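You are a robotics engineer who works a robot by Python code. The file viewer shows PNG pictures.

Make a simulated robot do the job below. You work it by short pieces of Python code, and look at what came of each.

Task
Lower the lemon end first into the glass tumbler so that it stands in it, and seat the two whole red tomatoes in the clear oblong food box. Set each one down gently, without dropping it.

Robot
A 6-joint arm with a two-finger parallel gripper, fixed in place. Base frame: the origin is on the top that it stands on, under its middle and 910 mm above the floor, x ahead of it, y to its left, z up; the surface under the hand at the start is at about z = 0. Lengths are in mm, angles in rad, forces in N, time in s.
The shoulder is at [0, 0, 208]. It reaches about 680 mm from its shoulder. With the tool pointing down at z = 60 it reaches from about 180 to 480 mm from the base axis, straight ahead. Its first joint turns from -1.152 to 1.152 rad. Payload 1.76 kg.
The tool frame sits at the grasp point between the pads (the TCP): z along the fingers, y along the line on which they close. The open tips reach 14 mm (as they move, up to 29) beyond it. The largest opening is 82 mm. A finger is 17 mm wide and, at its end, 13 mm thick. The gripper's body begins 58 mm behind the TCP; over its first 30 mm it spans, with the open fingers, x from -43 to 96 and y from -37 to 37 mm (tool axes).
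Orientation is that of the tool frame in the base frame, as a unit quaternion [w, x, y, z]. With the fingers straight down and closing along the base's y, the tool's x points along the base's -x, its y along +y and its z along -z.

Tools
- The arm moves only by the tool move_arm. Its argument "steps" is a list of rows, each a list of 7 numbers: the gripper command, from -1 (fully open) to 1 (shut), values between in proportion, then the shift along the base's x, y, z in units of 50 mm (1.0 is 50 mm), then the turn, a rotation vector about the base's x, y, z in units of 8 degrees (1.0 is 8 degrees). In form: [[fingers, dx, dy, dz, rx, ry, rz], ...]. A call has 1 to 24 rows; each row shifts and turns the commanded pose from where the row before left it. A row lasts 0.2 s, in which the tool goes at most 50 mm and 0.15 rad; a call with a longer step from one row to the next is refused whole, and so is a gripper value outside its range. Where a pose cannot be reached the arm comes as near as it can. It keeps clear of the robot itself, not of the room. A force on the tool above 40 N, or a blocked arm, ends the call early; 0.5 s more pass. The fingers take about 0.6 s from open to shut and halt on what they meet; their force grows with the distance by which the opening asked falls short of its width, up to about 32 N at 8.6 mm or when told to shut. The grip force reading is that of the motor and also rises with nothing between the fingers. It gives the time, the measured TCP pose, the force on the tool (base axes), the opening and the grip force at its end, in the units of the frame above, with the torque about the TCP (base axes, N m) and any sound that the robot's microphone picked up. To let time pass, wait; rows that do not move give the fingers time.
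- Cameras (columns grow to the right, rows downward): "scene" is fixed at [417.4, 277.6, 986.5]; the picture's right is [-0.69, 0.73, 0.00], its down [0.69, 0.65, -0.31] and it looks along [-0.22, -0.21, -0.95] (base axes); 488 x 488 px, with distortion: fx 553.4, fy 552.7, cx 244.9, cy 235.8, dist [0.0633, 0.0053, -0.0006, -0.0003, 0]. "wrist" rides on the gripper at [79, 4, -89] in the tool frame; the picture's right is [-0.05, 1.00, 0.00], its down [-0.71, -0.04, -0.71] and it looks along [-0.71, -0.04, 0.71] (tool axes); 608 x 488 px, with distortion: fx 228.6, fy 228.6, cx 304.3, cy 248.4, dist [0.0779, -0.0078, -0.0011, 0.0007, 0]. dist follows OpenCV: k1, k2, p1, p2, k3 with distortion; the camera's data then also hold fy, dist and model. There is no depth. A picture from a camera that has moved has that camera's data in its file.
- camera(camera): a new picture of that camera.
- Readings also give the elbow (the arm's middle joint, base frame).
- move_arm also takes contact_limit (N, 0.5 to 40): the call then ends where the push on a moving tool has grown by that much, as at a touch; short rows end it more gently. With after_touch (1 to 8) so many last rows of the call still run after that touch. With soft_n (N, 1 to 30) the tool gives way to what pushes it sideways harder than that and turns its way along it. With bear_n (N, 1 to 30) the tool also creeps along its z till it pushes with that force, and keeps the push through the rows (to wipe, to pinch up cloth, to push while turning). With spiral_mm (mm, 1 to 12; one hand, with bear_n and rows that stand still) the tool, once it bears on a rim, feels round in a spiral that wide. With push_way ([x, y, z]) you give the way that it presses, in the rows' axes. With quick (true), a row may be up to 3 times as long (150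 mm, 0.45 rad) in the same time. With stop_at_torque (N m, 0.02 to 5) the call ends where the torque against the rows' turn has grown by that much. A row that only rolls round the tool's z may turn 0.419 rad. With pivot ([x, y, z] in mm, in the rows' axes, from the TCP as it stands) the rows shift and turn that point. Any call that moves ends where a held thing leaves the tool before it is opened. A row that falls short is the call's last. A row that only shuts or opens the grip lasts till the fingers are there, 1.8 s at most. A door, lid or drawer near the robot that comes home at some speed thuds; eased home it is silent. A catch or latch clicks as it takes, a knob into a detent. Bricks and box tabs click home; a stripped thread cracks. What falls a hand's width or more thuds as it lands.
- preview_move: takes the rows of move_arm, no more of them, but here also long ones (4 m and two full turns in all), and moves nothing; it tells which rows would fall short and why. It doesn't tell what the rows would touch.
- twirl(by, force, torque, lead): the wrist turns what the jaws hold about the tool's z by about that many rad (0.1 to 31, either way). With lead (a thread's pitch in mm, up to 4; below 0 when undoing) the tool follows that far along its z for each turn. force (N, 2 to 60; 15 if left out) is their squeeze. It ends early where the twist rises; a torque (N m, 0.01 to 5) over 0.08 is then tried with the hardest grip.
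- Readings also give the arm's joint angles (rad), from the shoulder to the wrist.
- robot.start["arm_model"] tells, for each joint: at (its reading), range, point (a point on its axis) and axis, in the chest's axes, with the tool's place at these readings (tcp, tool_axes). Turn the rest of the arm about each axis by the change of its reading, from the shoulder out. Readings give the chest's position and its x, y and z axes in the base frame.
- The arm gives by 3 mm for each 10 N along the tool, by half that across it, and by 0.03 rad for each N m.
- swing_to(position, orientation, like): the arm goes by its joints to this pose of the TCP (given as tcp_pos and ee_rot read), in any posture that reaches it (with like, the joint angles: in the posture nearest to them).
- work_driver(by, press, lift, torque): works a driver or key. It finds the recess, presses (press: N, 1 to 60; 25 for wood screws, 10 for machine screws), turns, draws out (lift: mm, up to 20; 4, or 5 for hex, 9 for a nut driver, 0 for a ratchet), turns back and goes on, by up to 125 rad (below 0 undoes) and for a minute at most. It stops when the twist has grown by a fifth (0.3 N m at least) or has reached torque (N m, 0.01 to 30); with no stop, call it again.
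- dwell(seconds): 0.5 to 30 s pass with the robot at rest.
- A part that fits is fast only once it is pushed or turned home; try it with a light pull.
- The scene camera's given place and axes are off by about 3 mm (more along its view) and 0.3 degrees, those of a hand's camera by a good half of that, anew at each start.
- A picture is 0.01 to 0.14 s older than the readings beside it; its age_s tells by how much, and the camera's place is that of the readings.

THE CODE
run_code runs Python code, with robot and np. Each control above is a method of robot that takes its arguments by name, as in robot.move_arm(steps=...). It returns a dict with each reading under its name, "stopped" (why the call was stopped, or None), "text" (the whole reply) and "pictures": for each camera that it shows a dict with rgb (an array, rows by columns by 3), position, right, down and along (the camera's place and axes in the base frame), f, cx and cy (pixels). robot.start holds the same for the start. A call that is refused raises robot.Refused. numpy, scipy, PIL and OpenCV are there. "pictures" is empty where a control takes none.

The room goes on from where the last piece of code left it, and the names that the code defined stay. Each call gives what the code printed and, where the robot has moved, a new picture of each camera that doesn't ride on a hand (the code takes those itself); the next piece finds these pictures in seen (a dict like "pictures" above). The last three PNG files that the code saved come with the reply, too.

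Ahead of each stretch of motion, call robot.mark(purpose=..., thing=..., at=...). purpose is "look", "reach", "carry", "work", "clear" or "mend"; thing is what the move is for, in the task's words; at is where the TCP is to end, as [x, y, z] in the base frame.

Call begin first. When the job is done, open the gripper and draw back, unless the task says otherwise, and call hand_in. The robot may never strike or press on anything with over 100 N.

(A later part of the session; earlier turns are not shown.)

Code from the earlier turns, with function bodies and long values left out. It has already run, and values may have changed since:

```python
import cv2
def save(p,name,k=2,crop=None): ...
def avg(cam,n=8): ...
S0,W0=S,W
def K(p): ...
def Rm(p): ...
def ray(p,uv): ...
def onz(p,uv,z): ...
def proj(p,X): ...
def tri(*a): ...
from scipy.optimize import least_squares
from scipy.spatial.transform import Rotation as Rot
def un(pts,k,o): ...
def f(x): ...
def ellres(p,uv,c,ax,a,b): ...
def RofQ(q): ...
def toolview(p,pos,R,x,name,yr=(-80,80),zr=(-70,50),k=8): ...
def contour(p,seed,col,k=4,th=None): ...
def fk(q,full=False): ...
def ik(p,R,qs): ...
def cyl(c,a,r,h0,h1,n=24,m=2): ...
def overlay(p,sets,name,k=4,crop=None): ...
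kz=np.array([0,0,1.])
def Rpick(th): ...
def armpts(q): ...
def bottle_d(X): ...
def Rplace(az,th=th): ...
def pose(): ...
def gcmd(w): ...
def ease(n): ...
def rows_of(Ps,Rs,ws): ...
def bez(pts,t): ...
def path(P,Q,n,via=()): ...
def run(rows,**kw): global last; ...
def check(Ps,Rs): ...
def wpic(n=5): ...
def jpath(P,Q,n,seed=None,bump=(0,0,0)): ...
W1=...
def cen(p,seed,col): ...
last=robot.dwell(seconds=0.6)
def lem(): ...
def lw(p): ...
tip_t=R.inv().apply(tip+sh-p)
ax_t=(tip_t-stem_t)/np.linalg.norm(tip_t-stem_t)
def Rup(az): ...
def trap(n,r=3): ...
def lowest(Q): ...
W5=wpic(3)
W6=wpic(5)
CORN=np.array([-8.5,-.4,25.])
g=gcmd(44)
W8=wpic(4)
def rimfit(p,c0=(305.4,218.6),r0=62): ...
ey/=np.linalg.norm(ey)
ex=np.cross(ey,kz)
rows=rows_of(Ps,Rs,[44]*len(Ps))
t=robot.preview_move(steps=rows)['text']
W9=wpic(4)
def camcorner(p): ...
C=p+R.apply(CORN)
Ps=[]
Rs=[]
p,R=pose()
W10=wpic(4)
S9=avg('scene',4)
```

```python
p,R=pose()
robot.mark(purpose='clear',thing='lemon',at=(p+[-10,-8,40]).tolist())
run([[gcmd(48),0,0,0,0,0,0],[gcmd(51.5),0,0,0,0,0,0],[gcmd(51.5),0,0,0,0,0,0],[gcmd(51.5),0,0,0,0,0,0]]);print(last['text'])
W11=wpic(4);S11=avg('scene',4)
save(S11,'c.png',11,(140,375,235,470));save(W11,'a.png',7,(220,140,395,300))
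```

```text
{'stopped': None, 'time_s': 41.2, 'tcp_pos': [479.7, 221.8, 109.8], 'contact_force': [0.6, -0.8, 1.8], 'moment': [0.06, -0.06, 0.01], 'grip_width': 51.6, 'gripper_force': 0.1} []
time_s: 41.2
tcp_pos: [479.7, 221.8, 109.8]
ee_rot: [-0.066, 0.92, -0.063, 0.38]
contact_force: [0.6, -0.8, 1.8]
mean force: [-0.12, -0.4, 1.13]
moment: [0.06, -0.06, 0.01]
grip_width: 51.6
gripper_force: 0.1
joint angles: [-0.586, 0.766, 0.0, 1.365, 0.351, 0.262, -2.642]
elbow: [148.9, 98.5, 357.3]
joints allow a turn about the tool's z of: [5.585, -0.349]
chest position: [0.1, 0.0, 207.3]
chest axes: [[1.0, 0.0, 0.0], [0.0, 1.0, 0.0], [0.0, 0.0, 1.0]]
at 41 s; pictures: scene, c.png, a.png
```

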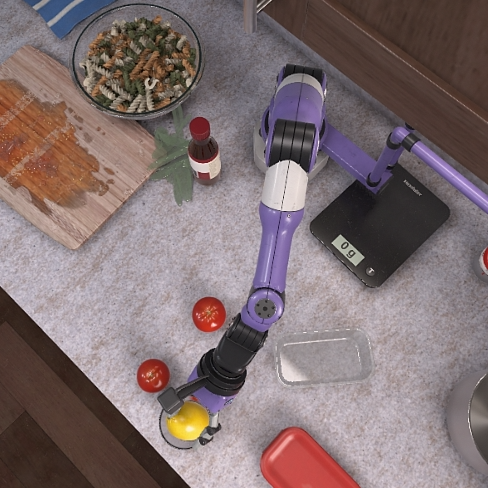

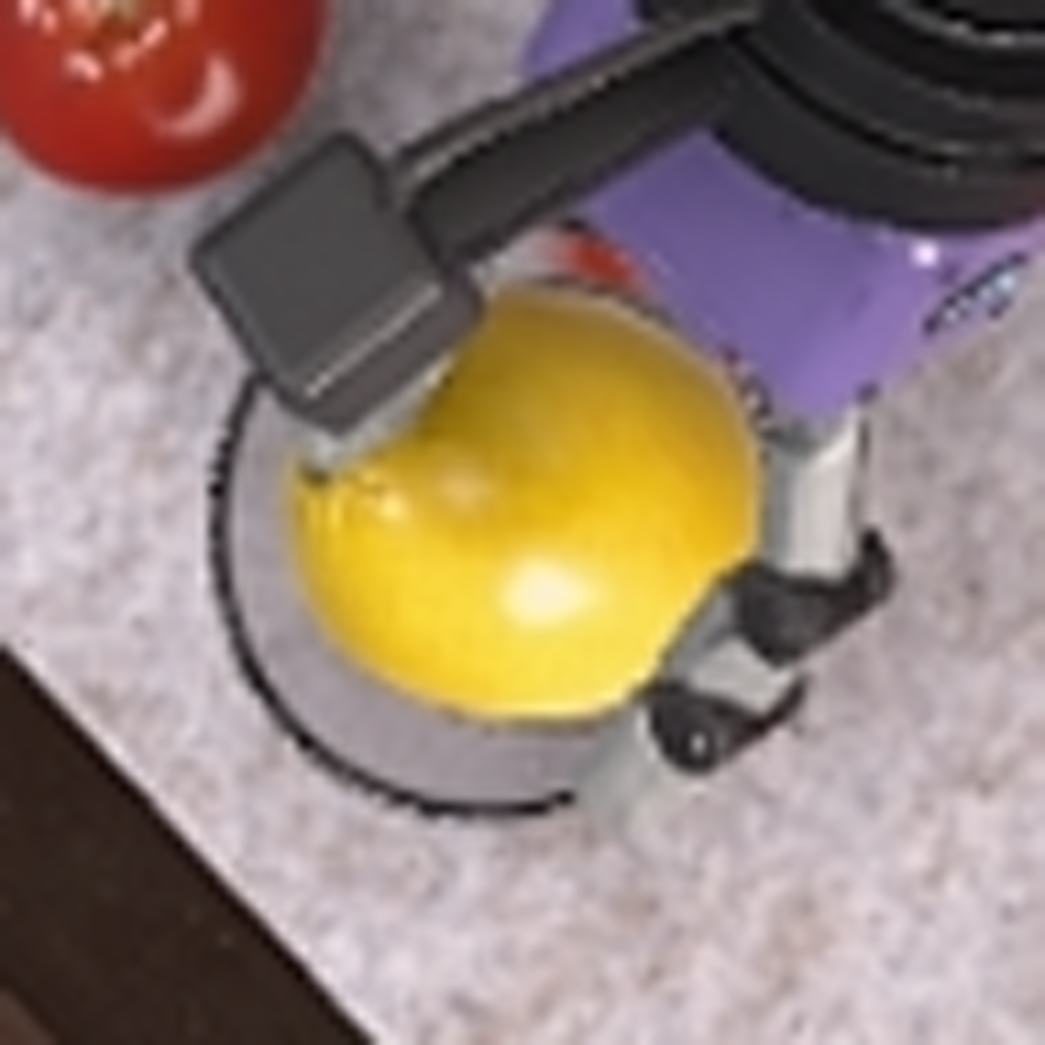

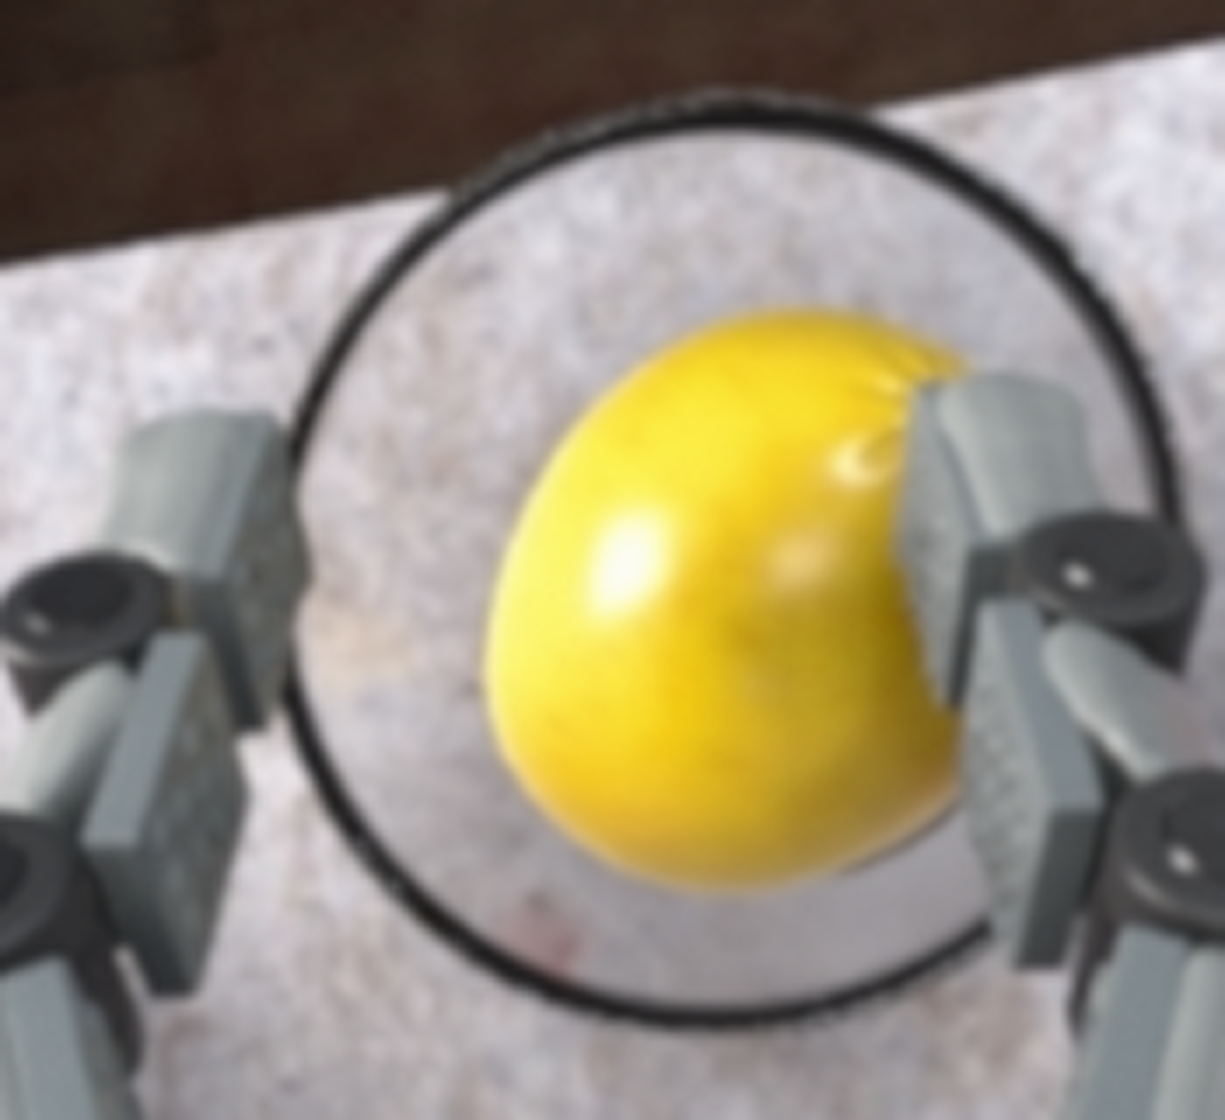

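```python
p,R=pose();P=p+np.array([-3,-10,40])
Ps,Rs=path(P,R,6,via=[p+[0,-2,20]])
robot.mark(purpose='clear',thing='lemon',at=P.tolist())
run(rows_of(Ps,Rs,[51.5,51.5,51.5,56,62,68]))
W12=wpic(5);S12=avg('scene',6)
save(S12,'c.png',11,(140,375,235,470));save(W12,'a.png',8,(230,150,380,290))
```

```text
{'stopped': None, 'time_s': 42.7, 'tcp_pos': [475.8, 210.1, 151.0], 'contact_force': [0.1, 0.1, -0.4], 'moment': [0.01, 0.0, 0.0], 'grip_width': 68.3, 'gripper_force': 0.1} []
at 43 s; pictures: scene, c.png, a.png
```

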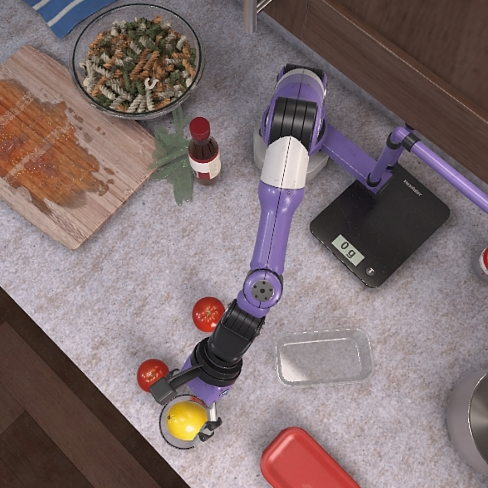

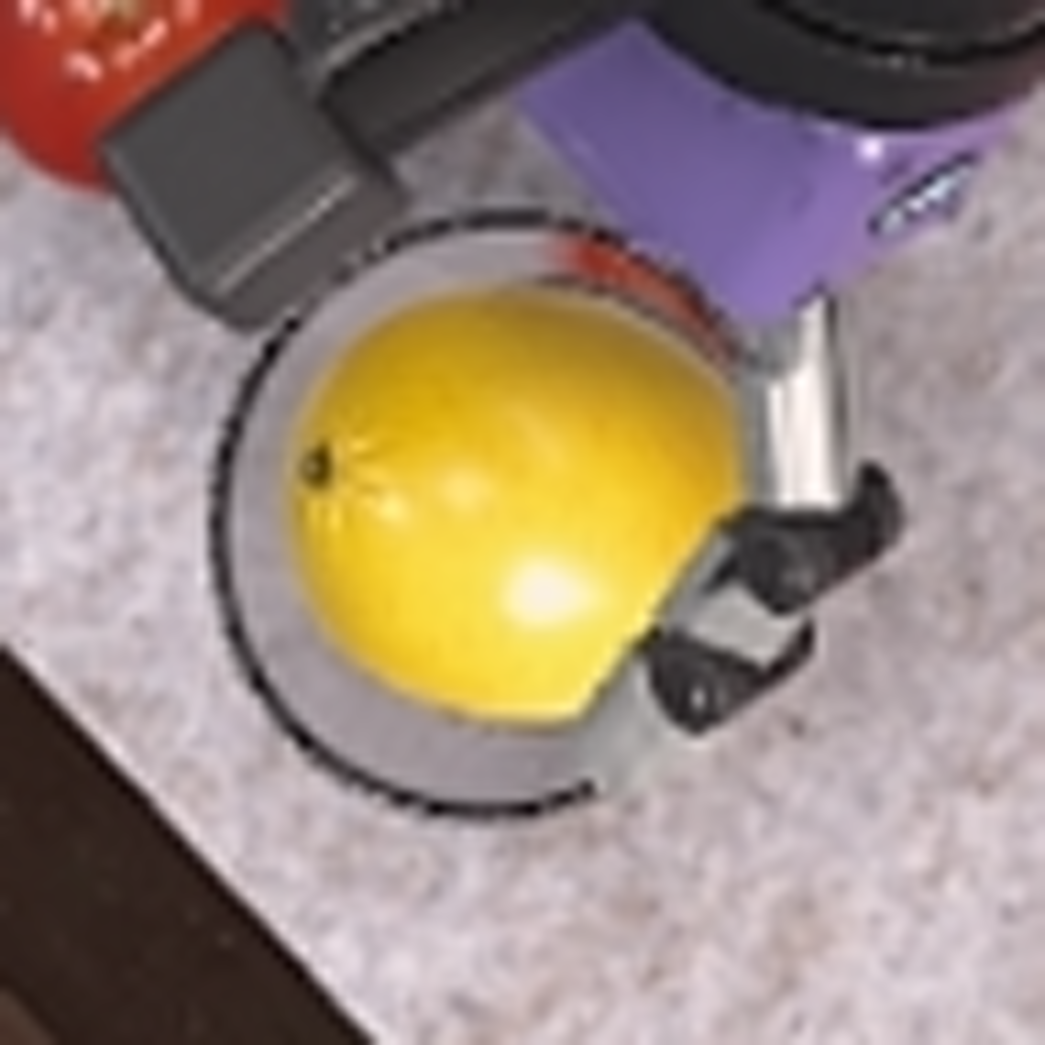

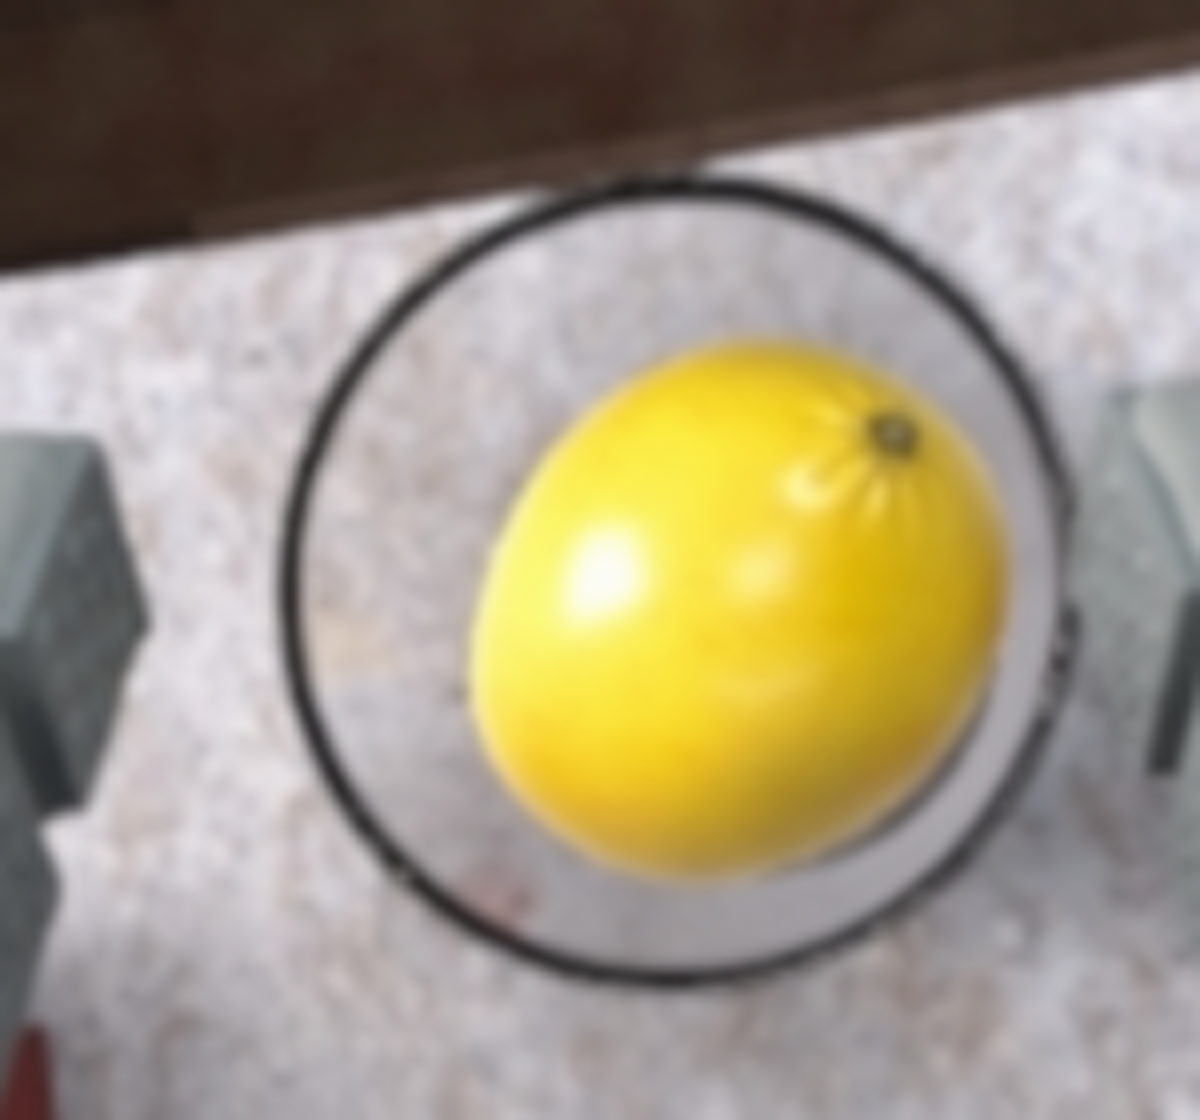

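```python
PA=np.array([-41,-39.5,-36.7,-32.6,-28.5,-24.5,-20.4,-16.3,-12.2,-8,-4,0,4,8,12.2,16.3,20.4,24.5,28.5,32.6,36.7,40.8,43.5])
PR=np.array([2,5.5,10.2,15.8,20,23,24.8,26.1,27.1,27.7,28,28.1,27.9,27.5,26.7,25.4,23.8,21.6,18.6,14.6,9.5,4.7,1.5])
def basis(a):
    a=a/np.linalg.norm(a);u=np.cross(a,[.31,.52,.1]);u/=np.linalg.norm(u);return a,u,np.cross(a,u)
def lemmesh(c,a,n=40):
    a,u,v=basis(a);t=np.linspace(0,2*np.pi,n,endpoint=False)
    return np.concatenate([c+a*s+r*(np.outer(np.cos(t),u)+np.outer(np.sin(t),v)) for s,r in zip(PA,PR)])
def silres(p,pts,M):
    h=cv2.convexHull(proj(p,M).astype(np.float32));sc=np.linalg.norm(M.mean(0)-p['position'])/p['f']
    return np.array([cv2.pointPolygonTest(h,(float(u),float(v)),True) for u,v in pts])*sc
def lemfit(obs,x0):
    def f(x):
        a=np.array([x[3],x[4],-1.]);a/=np.linalg.norm(a);M=lemmesh(x[:3],a);o=[]
        for p,c,s in obs:
            o.append(silres(p,c,M))
            if s is not None:o.append(4*(proj(p,x[:3]-41*a)[0]-s)*np.linalg.norm(x[:3]-p['position'])/p['f'])
        return np.concatenate(o)
    def jac(x):
        h=np.array([.1,.1,.1,.004,.004]);return np.array([(f(x+e)-f(x-e))/(2*e.sum()) for e in np.diag(h)]).T
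    r=least_squares(f,x0,jac=jac,loss='soft_l1',f_scale=1.)
    print(r.x,'lean',np.degrees(np.arctan(np.hypot(*r.x[3:]))),'res',np.median(abs(r.fun)));return r.x
c12=contour(W12,(320,225),'y')[::5]
x=lemfit([(W12,c12,un((890,435),8,(230,150)))],[490,214,42,-.6,.7])
print(rimfit(W12,(314.5,222.5),50))
cs=contour(S12,(187,420),'y')[::2];cs=cs[cs[:,0]<191]
x2=lemfit([(S12,np.r_[cs,un([(650,320),(700,355),(730,395)],11,(140,375))],un((316,466),11,(140,375)))],x)
overlay(W12,[lemmesh(x[:3],np.array([x[3],x[4],-1.]),20)],'a.png',8,(230,150,380,290))
```

```text
[487.12 214.54  41.15  -0.49   0.77] lean 42.30985792513094 res 0.4464142165003746
(array([487.34, 214.13,  88.92]), array([ 0.22, -0.33, 38.72]), np.float64(0.09649322922741277))
[484.54 217.89  55.16  -0.53   0.83] lean 44.643283597887944 res 0.4084706066654432
at 43 s; pictures: a.png
```

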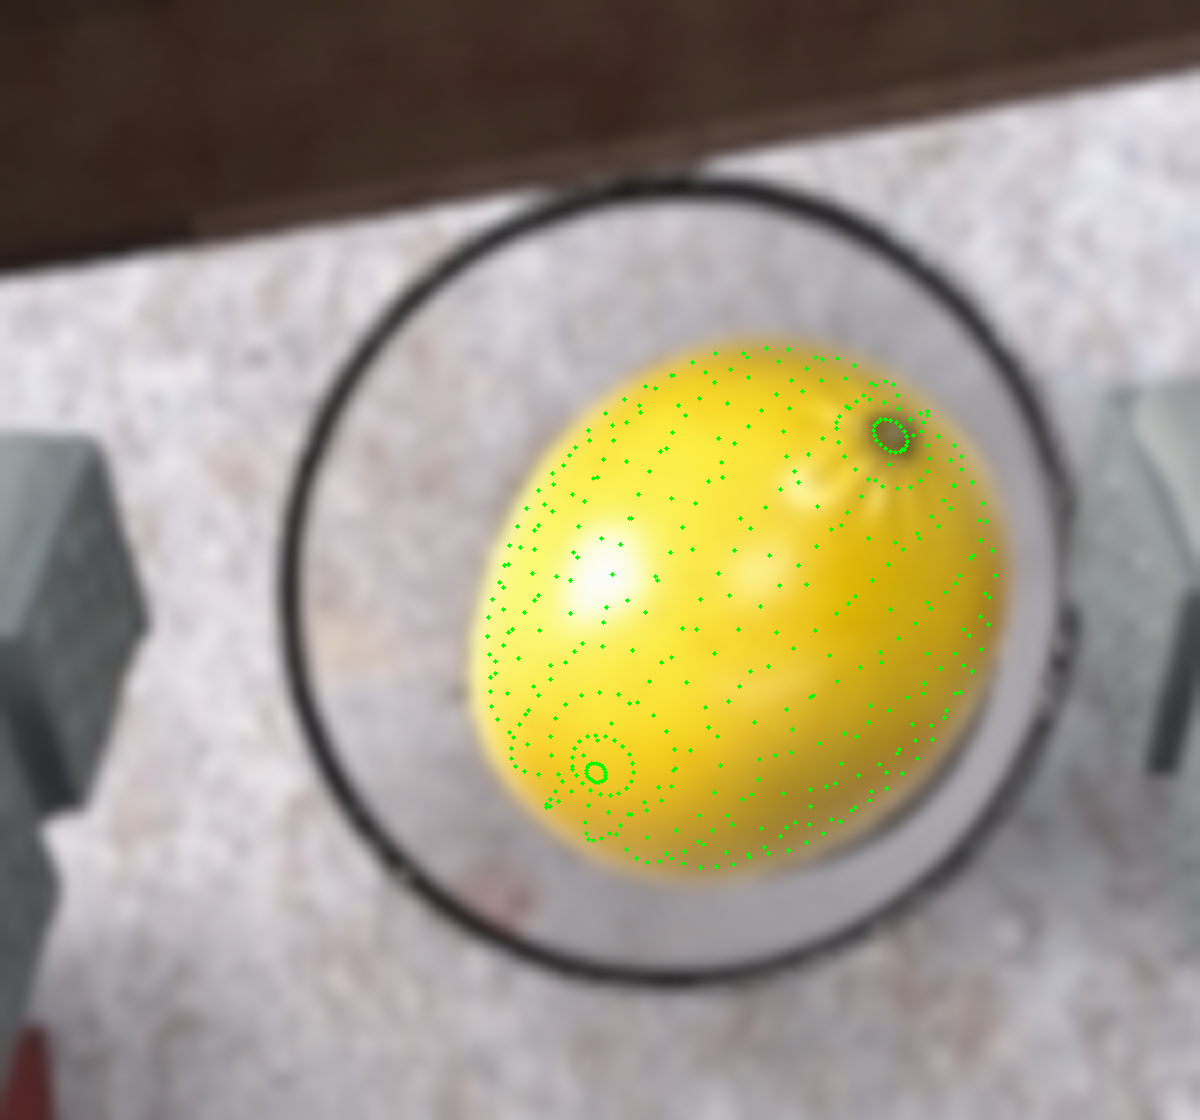

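```python
def tomfit(obs,x0):
    r=least_squares(lambda x:np.concatenate([ellres(p,u,x[:3],kz,x[3],x[4]) for p,u in obs]),x0,loss='cauchy',f_scale=.7);print(r.x,np.median(abs(r.fun)));return r.x
T2=tomfit([(S0,contour(S0,(153,375),'r')),(W1,contour(W1,(455,212),'r')),(W5,contour(W5,(196,238),'r')),(W6,contour(W6,(408,240),'r'))],[478,122,24,24,27.5])
T1=tomfit([(S0,contour(S0,(208,314),'r')),(W0,contour(W0,(407,120),'r')),(W1,contour(W1,(570,140),'r')),(W6,contour(W6,(415,335),'r'))],[341,117,24,24,29])
def rrect(c,az,L,Wd,r,z,n=8):
    pts=[]
    for k,(sx,sy) in enumerate([(1,1),(-1,1),(-1,-1),(1,-1)]):
        for a in np.linspace(k*np.pi/2,(k+1)*np.pi/2,n): pts.append((sx*(L-r)+r*np.cos(a),sy*(Wd-r)+r*np.sin(a)))
    for x in np.linspace(-(L-r),L-r,12): pts+= [(x,Wd),(x,-Wd)]
    for y in np.linspace(-(Wd-r),Wd-r,6): pts+= [(L,y),(-L,y)]
    P=np.array(pts)@np.array([[np.cos(az),np.sin(az)],[-np.sin(az),np.cos(az)]])+c;return np.c_[P,np.full(len(P),z)]
def sdrr(P,c,az,L,Wd,r):
    q=np.abs((P[:,:2]-c)@np.array([[np.cos(az),-np.sin(az)],[np.sin(az),np.cos(az)]]))-np.c_[L-r+0*P[:,0],Wd-r+0*P[:,0]]
    return np.linalg.norm(np.maximum(q,0),axis=1)+np.minimum(q.max(1),0)-r
rim=onz(S0,un([(360,181),(535,165),(700,156),(785,154),(835,183),(870,240),(883,305),(900,440),(885,520),(830,562),(640,580),(410,598),(230,606),(180,580),(142,520),(130,400),(131,290),(160,225),(215,197)],8,(260,310)),61)
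r=least_squares(lambda x:sdrr(rim,x[:2],*x[2:]),[262,310,2.39,77,42,18]);print('rim',r.x,r.fun);BR=r.x
fl=onz(S0,un([(200,278),(400,256),(680,230),(740,245),(772,292),(795,400),(810,480),(350,565),(250,570),(200,552),(175,500),(165,380)],8,(260,310)),3)
r=least_squares(lambda x:sdrr(fl,x[:2],*x[2:]),[262,310,2.39,69,34,14]);print('floor',r.x,r.fun);BF=r.x
overlay(S0,[rrect(BR[:2],*BR[2:],61),rrect(BF[:2],*BF[2:],3)],'a.png',8,(260,310,390,400))
overlay(W0,[rrect(BR[:2],*BR[2:],61),rrect(BF[:2],*BF[2:],3)],'b.png',6,(490,0,608,150))
```

```text
[478.42 120.25  23.81  23.28  26.09] 0.49710076025300987
[342.21 115.71  23.45  21.81  28.93] 1.2528219136641838
rim [263.46 308.6    2.41  77.55  41.76  23.88] [ 0.27  0.58 -0.34  0.33  0.22 -0.04  0.25 -0.59  0.09  0.09 -0.07 -0.3
 -0.16  0.37  0.79  0.44 -1.25 -0.3  -0.39]
floor [262.13 308.95   2.41  67.8   32.02  15.73] [-0.16  0.01  0.8  -0.62 -1.37  0.07  1.75 -0.01 -0.6   0.05  0.27 -0.18]
at 43 s; pictures: a.png, b.png
```

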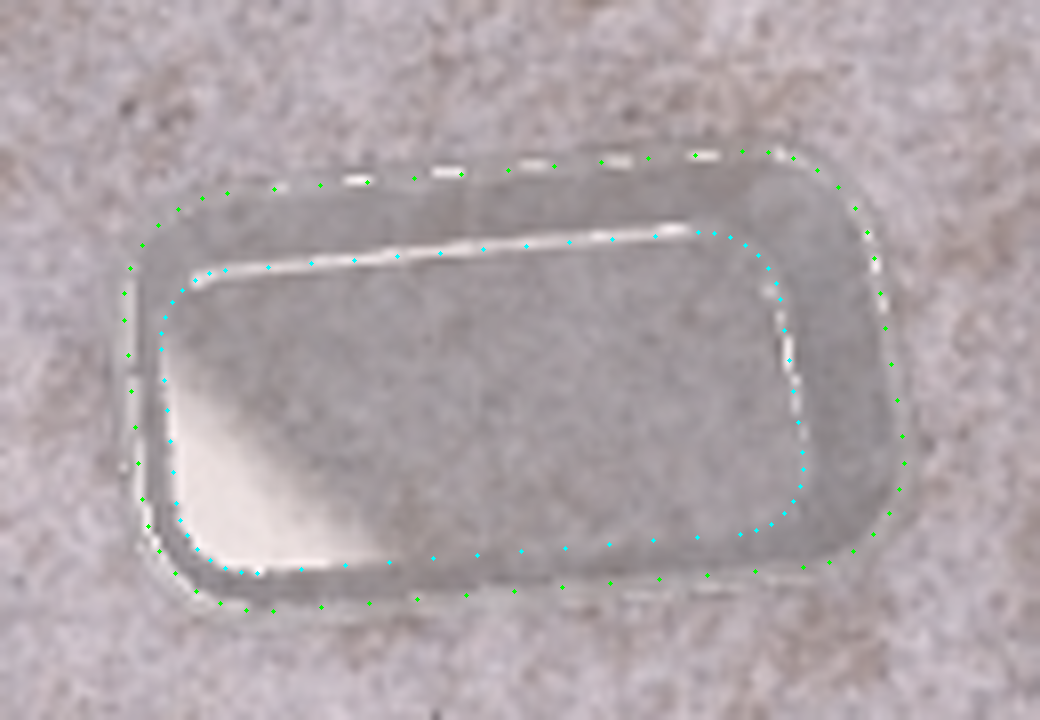

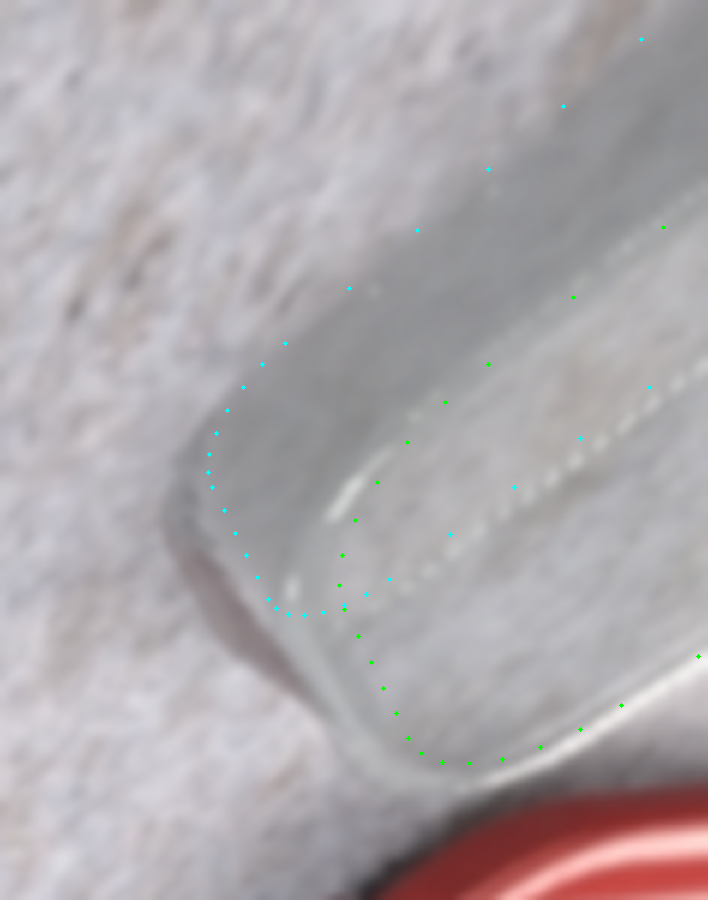

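```python
BC=np.array([263.7,307.7]);BAZ=2.41;bt=np.array([np.cos(BAZ),np.sin(BAZ),0]);bn=np.cross(kz,bt)
def tipz(w): return 14+np.sqrt(40**2-(31.2-(82-w)/2)**2)-25.5
def fingers(w):
    t=tipz(w);h=w/2
    prof=[(0,0,8.5),(7,0,8.5),(11,-1.5,8.5),(13,-5,8.5),(13,-12,8.5),(14,-19,10),(17,-24,10),(14,-30,10),(13,-38,8.5),(15,-45,10.5),(18,-50,10.5),(15,-56,10.5)]
    return np.array([[sx*x,sy*(h+y),t+z] for y,z,x in prof for sx in(-1,0,1) for sy in(-1,1)])
def boxclear(P):
    P=P[P[:,2]<62];f=np.clip((P[:,2]-3)/55,0,1)
    return -sdrr(P,BC,BAZ,68.5+7.5*f,33+7.5*f,16+6*f).max()
def Rhand(azc,lean,side=0):
    # closing line at azimuth azc, camera outward; tool z leans toward azc by lean
    y=-np.array([np.cos(azc),np.sin(azc),0]);z=-kz;R=Rot.from_matrix(np.c_[np.cross(y,z),y,z])
    return R*Rot.from_rotvec([lean,0,0])*Rot.from_rotvec([0,side,0])
def tcp_for(c,R,w,over=6): return np.array(c)-R.apply([0,0,tipz(w)-over])
def clear(u,v,da,lean,w,other=None):
    c=np.r_[BC,26]+u*bt+v*bn;R=Rhand(BAZ-np.radians(da),np.radians(lean));F=R.apply(fingers(w+4))+tcp_for(c,R,w)
    o=[boxclear(F),boxclear(c[None])-w/2]
    if other is not None:
        oc,orr=other;o+=[np.linalg.norm((F-oc)*[1,1,1.1],axis=1).min()-orr,np.linalg.norm(c-oc)-w/2-orr]
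    return np.array(o)
for lean in (0,8,14,20):
  for da in (0,20,30,40):
    print(lean,da,[round(max(clear(u,v,da,lean,55).min() for v in range(-6,7,1)),1) for u in (24,27,30,33)],max((clear(29,v,da,lean,55).min(),v) for v in range(-6,7))[1])
oc=np.r_[BC,26]+28*bt+3*bn
for lean in (0,-8,-14):
  for da in (20,30,35,40,45,-30,-40):
    b=max((round(clear(u,v,da,lean,58.5,(oc,27.5)).min(),1),u,v) for u in range(-36,-18) for v in range(-6,7));print(lean,da,b,clear(b[1],b[2],da,lean,58.5,(oc,27.5)))
```

```text
0 0 [np.float64(3.7), np.float64(0.7), np.float64(-2.3), np.float64(-5.3)] 5
0 20 [np.float64(3.1), np.float64(0.1), np.float64(-2.9), np.float64(-5.9)] 5
0 30 [np.float64(5.0), np.float64(2.0), np.float64(-1.0), np.float64(-4.0)] 5
0 40 [np.float64(1.2), np.float64(1.0), np.float64(0.4), np.float64(-0.9)] 0
8 0 [np.float64(6.4), np.float64(3.4), np.float64(0.4), np.float64(-2.6)] 5
8 20 [np.float64(6.0), np.float64(3.0), np.float64(0.0), np.float64(-3.0)] 5
8 30 [np.float64(6.2), np.float64(4.8), np.float64(1.8), np.float64(-1.2)] 2
8 40 [np.float64(0.9), np.float64(0.9), np.float64(0.9), np.float64(0.2)] -2
14 0 [np.float64(7.8), np.float64(4.8), np.float64(1.8), np.float64(-1.2)] 5
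14 20 [np.float64(7.4), np.float64(4.4), np.float64(1.4), np.float64(-1.6)] 5
14 30 [np.float64(5.6), np.float64(5.6), np.float64(3.1), np.float64(0.1)] -2
14 40 [np.float64(-0.2), np.float64(-0.2), np.float64(-0.2), np.float64(-0.3)] -4
20 0 [np.float64(8.6), np.float64(6.7), np.float64(3.7), np.float64(0.7)] 2
20 20 [np.float64(8.6), np.float64(6.2), np.float64(3.2), np.float64(0.2)] -1
20 30 [np.float64(4.6), np.float64(4.6), np.float64(4.6), np.float64(1.8)] -4
20 40 [np.float64(-0.9), np.float64(-0.9), np.float64(-0.9), np.float64(-0.9)] -6
0 20 (np.float64(-5.8), -31, -6) [-5.51  0.89 -5.79  2.93]
0 30 (np.float64(-0.5), -28, -6) [-0.53  0.89 -0.2  -0.03]
0 35 (np.float64(-0.0), -29, -1) [-0.01  5.89 -0.03  0.39]
0 40 (np.float64(-0.7), -28, 0) [-0.49  6.89  2.47 -0.67]
0 45 (np.float64(-2.4), -27, 0) [-2.44  6.89  5.47 -1.67]
0 -30 (np.float64(-3.5), -31, 6) [-3.53  0.89 -3.3   2.33]
0 -40 (np.float64(-0.9), -29, 1) [-0.92  5.89 -0.88  0.29]
-8 20 (np.float64(-5.1), -33, -6) [-4.56  0.89 -5.1   4.91]
-8 30 (np.float64(-0.7), -31, -4) [-0.67  2.89 -0.54  2.66]
-8 35 (np.float64(0.1), -31, 0) [0.68 6.89 0.15 2.33]
-8 40 (np.float64(-0.3), -29, 2) [-0.28  4.89  1.45  0.26]
-8 45 (np.float64(-2.9), -26, 2) [-2.93  4.89  3.78 -2.74]
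-8 -30 (np.float64(-2.7), -33, 6) [-2.67  0.89 -2.46  4.32]
-8 -40 (np.float64(-1.2), -32, -2) [-0.84  4.89 -1.22  3.46]
-14 20 (np.float64(-5.6), -35, -6) [-5.09  0.89 -5.58  6.89]
-14 30 (np.float64(-1.5), -33, -3) [-1.27  3.89 -1.5   4.54]
-14 35 (np.float64(-0.8), -33, 1) [-0.79  5.89 -0.65  4.28]
-14 40 (np.float64(-1.3), -29, 4) [-1.3   2.89 -1.27  0.26]
-14 45 (np.float64(-3.7), -25, 5) [-3.72  1.89  0.07 -3.71]
-14 -30 (np.float64(-3.3), -35, 5) [-3.27  1.89 -3.25  6.28]
-14 -40 (np.float64(-2.3), -34, -3) [-2.3   3.89 -1.74  5.54]
at 43 s; pictures: none, as the robot has not moved
```

```python
def tcp_for(c,R,w,over=3): return np.array(c)-R.apply([0,0,tipz(w)-over])
res=[]
for u1 in (29,31,33):
  for v1 in (0,3,6):
    b1=max((round(clear(u1,v1,da,lean,54.5).min(),1),da,lean) for da in (0,10,15,20,25,30) for lean in (12,16,20,24))
    oc=np.r_[BC,26]+u1*bt+v1*bn
    b2=max((round(clear(u,v,da,lean,58,(oc,27.3)).min(),1),u,v,da,lean) for u in range(-31,-21) for v in range(-4,3) for da in (30,33,36) for lean in (0,-6))
    print(u1,v1,b1,b2)
R2p=Rhand(np.radians(40),np.radians(20));c2=np.array([478.6,120.5,23.8]);P2=tcp_for(c2,R2p,54.5);print(P2,ik(P2,R2p,np.array(last['joint angles'])))
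for da in (10,15,20,25):
    R=Rhand(BAZ-np.radians(da),np.radians(20));P=tcp_for(np.r_[BC,26]+31*bt+3*bn,R,54.5);print(da,ik(P,R,np.array([-.8,.6,0,1.5,-.5,1,-2.4])),ik(P+65*kz,R,np.array([-.8,.6,0,1.5,-.5,1,-2.4])))
```

```text
29 0 (np.float64(7.9), 0, 24) (np.float64(0.2), -29, -2, 36, 0)
29 3 (np.float64(5.9), 15, 24) (np.float64(1.3), -31, 1, 36, -6)
29 6 (np.float64(2.9), 20, 20) (np.float64(1.9), -29, 1, 36, -6)
31 0 (np.float64(5.9), 0, 24) (np.float64(0.9), -29, -2, 36, 0)
31 3 (np.float64(5.9), 0, 24) (np.float64(1.9), -28, -1, 36, 0)
31 6 (np.float64(2.9), 20, 20) (np.float64(2.1), -28, 2, 36, -6)
33 0 (np.float64(3.9), 0, 24) (np.float64(1.5), -28, -1, 36, 0)
33 3 (np.float64(3.9), 0, 24) (np.float64(1.9), -26, -1, 36, 0)
33 6 (np.float64(2.9), 15, 24) (np.float64(2.7), -28, 0, 33, -6)
[472.97 115.77  44.  ] (array([-0.14,  0.93,  0.  ,  1.15, -0.25,  0.75, -1.93]), np.float64(3.877561689931303e-05))
10 (array([-0.69,  0.78,  0.  ,  1.42, -0.54,  0.85, -2.69]), np.float64(5.7511589981995066e-06)) (array([-0.67,  0.68,  0.  ,  1.33, -0.71,  1.02, -2.5 ]), np.float64(1.178335585082535e-05))
15 (array([-0.69,  0.76,  0.  ,  1.47, -0.51,  0.8 , -2.64]), np.float64(6.10588991157548e-06)) (array([-0.68,  0.64,  0.  ,  1.39, -0.65,  0.98, -2.47]), np.float64(6.999308132987832e-06))
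20 (array([-0.7 ,  0.73,  0.  ,  1.52, -0.48,  0.76, -2.58]), np.float64(7.053040865979767e-06)) (array([-0.69,  0.61,  0.  ,  1.44, -0.6 ,  0.93, -2.43]), np.float64(3.842230283436147e-06))
25 (array([-0.71,  0.7 ,  0.  ,  1.57, -0.45,  0.71, -2.52]), np.float64(8.30757092629111e-06)) (array([-0.7 ,  0.58,  0.  ,  1.49, -0.55,  0.89, -2.39]), np.float64(2.767210778540703e-06))
at 43 s; pictures: none, as the robot has not moved
```

```python
GC=np.array([487.3,214.3])
def handpts(P,Q,w):
    body=[[x,y,z] for x in np.linspace(-43,40,6) for y in np.linspace(-37,37,5) for z in(-58,-88)]+[[96,4,-75],[-60,0,-90]]
    return Q.apply(np.r_[fingers(w),body])+P
def glass_d(X): return np.hypot(np.maximum(np.linalg.norm(X[:,:2]-GC,axis=1)-41,0),np.maximum(X[:,2]-92,0)).min()
p,R=pose();PP=P2-R2p.apply([0,0,38])
Ps,Rs=path(PP,R2p,11,via=[[465,115,160]])
m,em=check(Ps,Rs);gd=[round(glass_d(handpts(P,Q,68))) for P,Q in zip(Ps+[P2],Rs+[R2p])];print(gd)
rows=rows_of(Ps,Rs,[68]*11);t=robot.preview_move(steps=rows)['text'];print(t)
assert min(gd)>10 and 'every row' in t
robot.mark(purpose='reach',thing='red tomato',at=P2.tolist())
run(rows)
W13=wpic(5);save(W13,'w.png',2)
T2=tomfit([(S0,contour(S0,(153,375),'r')),(W1,contour(W1,(455,212),'r')),(W13,contour(W13,proj(W13,c2)[0],'r'))],[478,122,24,24,27.5])
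```

```text
ikerr 0.0 bottle 168 maxdq [0.07 0.05 0.   0.04 0.09 0.07 0.11] end [-0.12  0.81  0.    1.22 -0.27  0.8  -1.92]
[32, 34, 39, 45, 40, 32, 26, 23, 25, 27, 28, 22]
every row is in reach
{'stopped': None, 'time_s': 45.2, 'tcp_pos': [464.1, 107.3, 77.2], 'contact_force': [-0.3, -0.1, -0.5], 'moment': [0.03, 0.06, 0.03], 'grip_width': 68.3, 'gripper_force': 0.0} []
[479.26 120.25  22.29  21.7   26.65] 0.4588650128522395
at 45 s; pictures: scene, w.png
```

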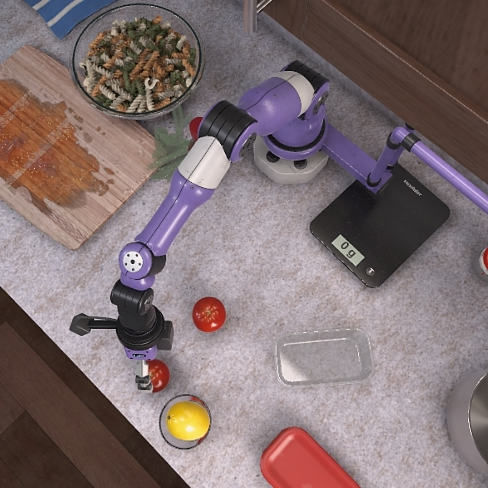

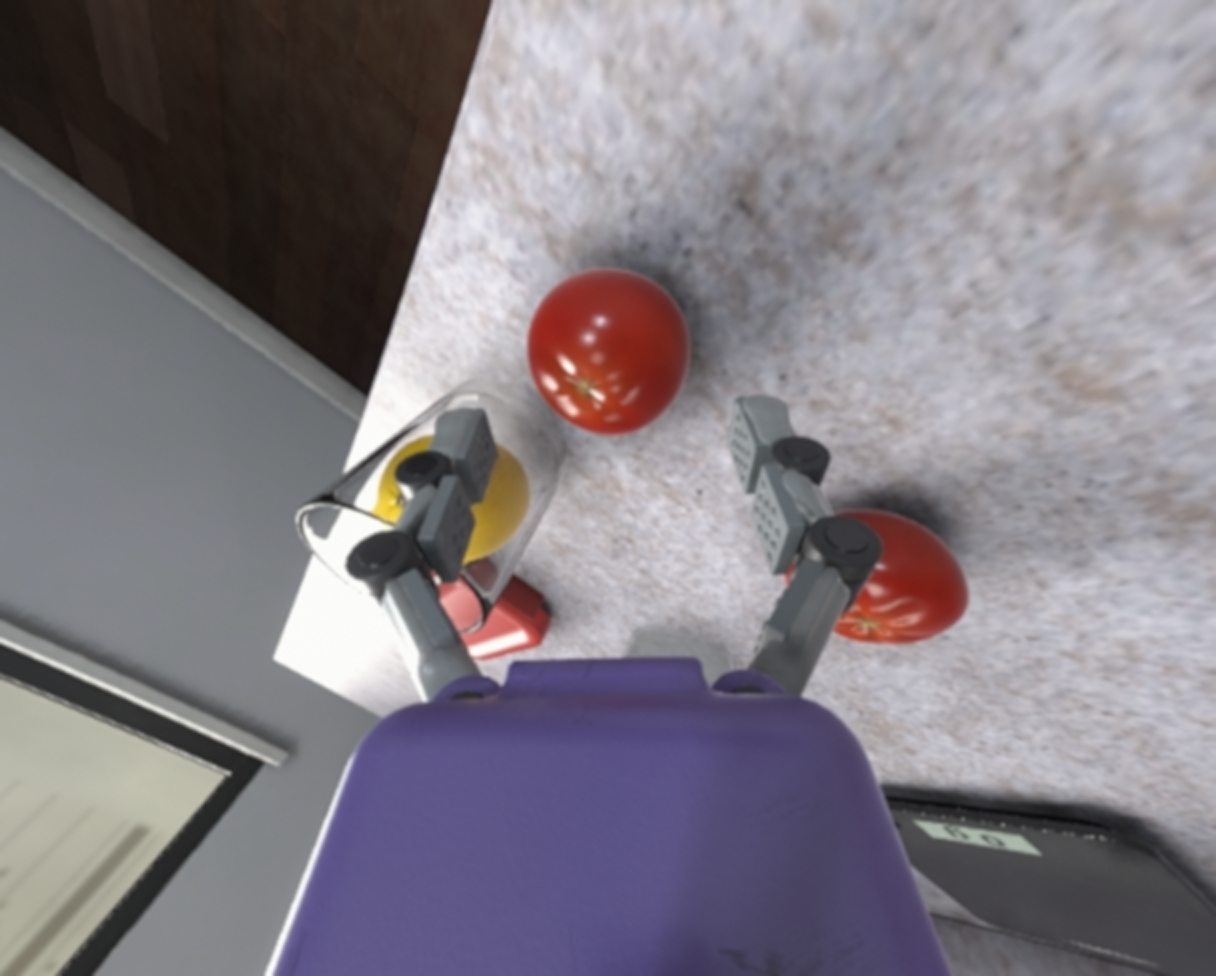

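```python
c2=np.array([479.2,120.3,22.7]);P2=tcp_for(c2,R2p,54,4)
Ps,Rs=path(P2,R2p,5)
robot.mark(purpose='reach',thing='red tomato',at=P2.tolist())
run(rows_of(Ps+[P2]*2,Rs+[R2p]*2,[68,68,68,66,62,56,49.5])+[[gcmd(49.5),0,0,0,0,0,0]])
W14=wpic(3);save(W14,'w.png',2)
```

```text
{'stopped': None, 'time_s': 47.4, 'tcp_pos': [474.4, 117.1, 44.1], 'contact_force': [-0.8, -0.4, 1.8], 'moment': [-0.02, 0.02, -0.02], 'grip_width': 51.7, 'gripper_force': 7.9} []
at 47 s; pictures: scene, w.png
```

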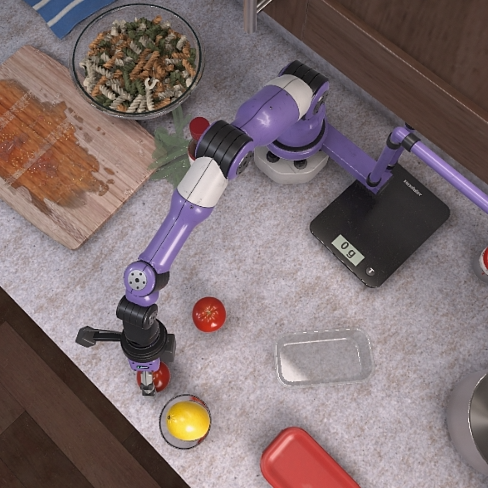

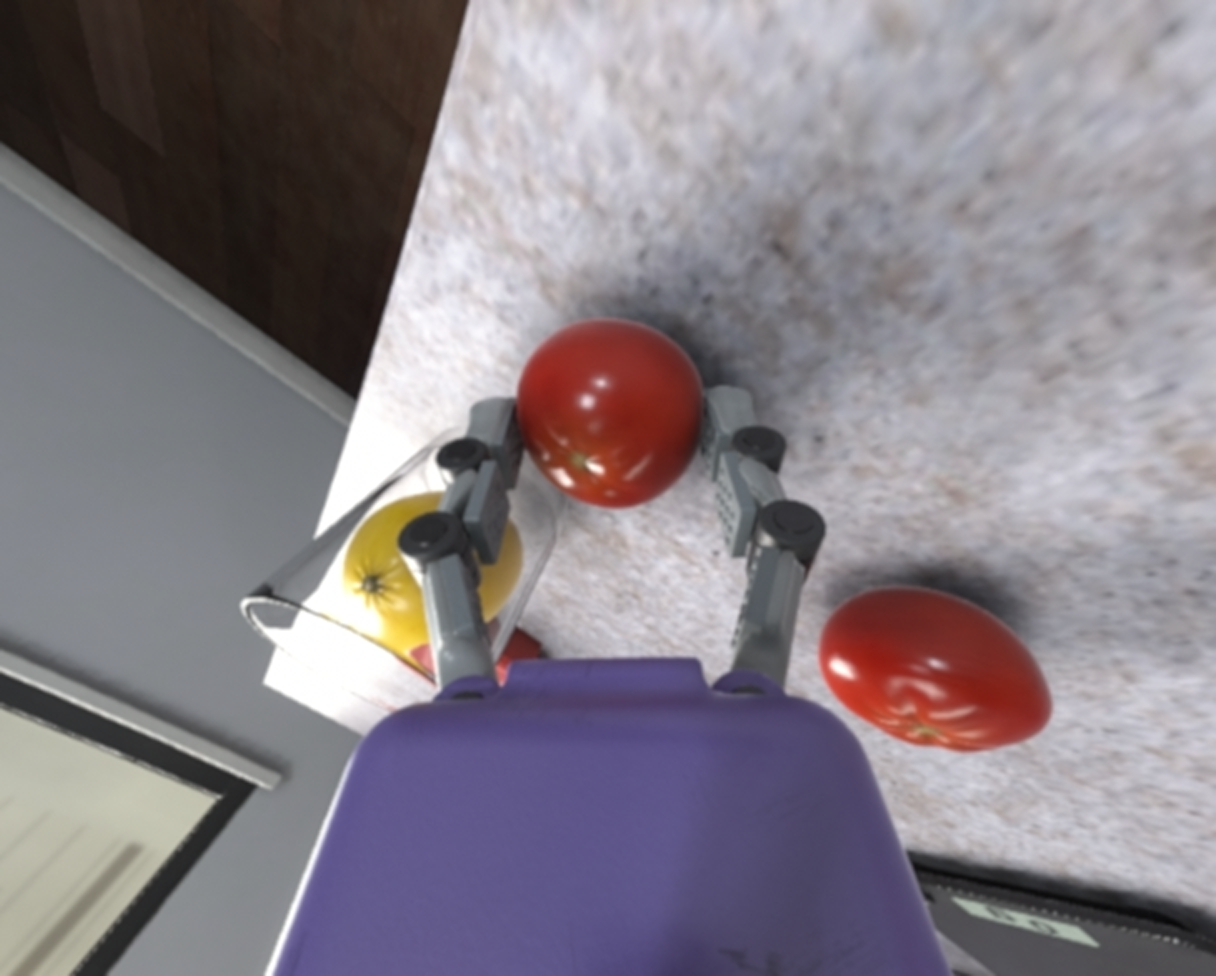

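```python
p,R=pose();c_t=R.inv().apply(c2-p);print(c_t);c_t[1]=0;ZPICK=p[2]
RB=Rot.from_rotvec(kz*(BAZ-np.radians(15)-np.radians(40)))*R2p
cB=np.r_[BC,25]+32*bt+4*bn;PB=cB-RB.apply(c_t);PA_=PB+70*kz-6*bt
Ps,Rs=path(PA_,RB,16,via=[p+[-30,-15,95],PA_+[70,-90,25]])
m,em=check(Ps,Rs);gd=[round(min(glass_d(handpts(P,Q,52)),glass_d((P+Q.apply(c_t))[None])-27)) for P,Q in zip(Ps,Rs)];print(gd)
print(np.array([P+Q.apply(c_t) for P,Q in zip(Ps,Rs)]).round().tolist())
rows=rows_of(Ps,Rs,[49.5]*16);t=robot.preview_move(steps=rows)['text'];print(t)
assert min(gd)>10 and 'every row' in t
robot.mark(purpose='carry',thing='red tomato',at=PB.tolist())
run(rows)
W15=wpic(5);S15=avg('scene',3)
def boxm(): return [rrect(BC,BAZ,76,40.5,22,58),rrect(BC,BAZ,68.5,33,16,3)]
save(W15,'a.png',4,(170,60,490,330));overlay(W15,boxm(),'b.png',4,(170,60,490,330))
```

```text
[ 0.62  1.87 22.08]
ikerr 0.0 bottle 157 maxdq [0.08 0.06 0.   0.06 0.06 0.03 0.06] end [-0.66  0.63  0.    1.39 -0.67  0.99 -2.47]
[23, 22, 20, 16, 15, 17, 31, 48, 72, 100, 118, 133, 147, 158, 165, 167]
[[480.0, 121.0, 26.0], [476.0, 121.0, 34.0], [470.0, 121.0, 45.0], [460.0, 124.0, 59.0], [446.0, 132.0, 74.0], [427.0, 144.0, 87.0], [403.0, 162.0, 97.0], [377.0, 184.0, 104.0], [349.0, 209.0, 108.0], [322.0, 235.0, 109.0], [298.0, 260.0, 107.0], [277.0, 282.0, 104.0], [261.0, 299.0, 101.0], [250.0, 312.0, 98.0], [244.0, 320.0, 96.0], [242.0, 322.0, 95.0]]
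every row is in reach
{'stopped': None, 'time_s': 50.9, 'tcp_pos': [243.6, 315.8, 114.6], 'contact_force': [0.4, 0.2, -1.7], 'moment': [-0.02, 0.0, -0.02], 'grip_width': 51.7, 'gripper_force': 6.4} []
at 51 s; pictures: scene, a.png, b.png
```

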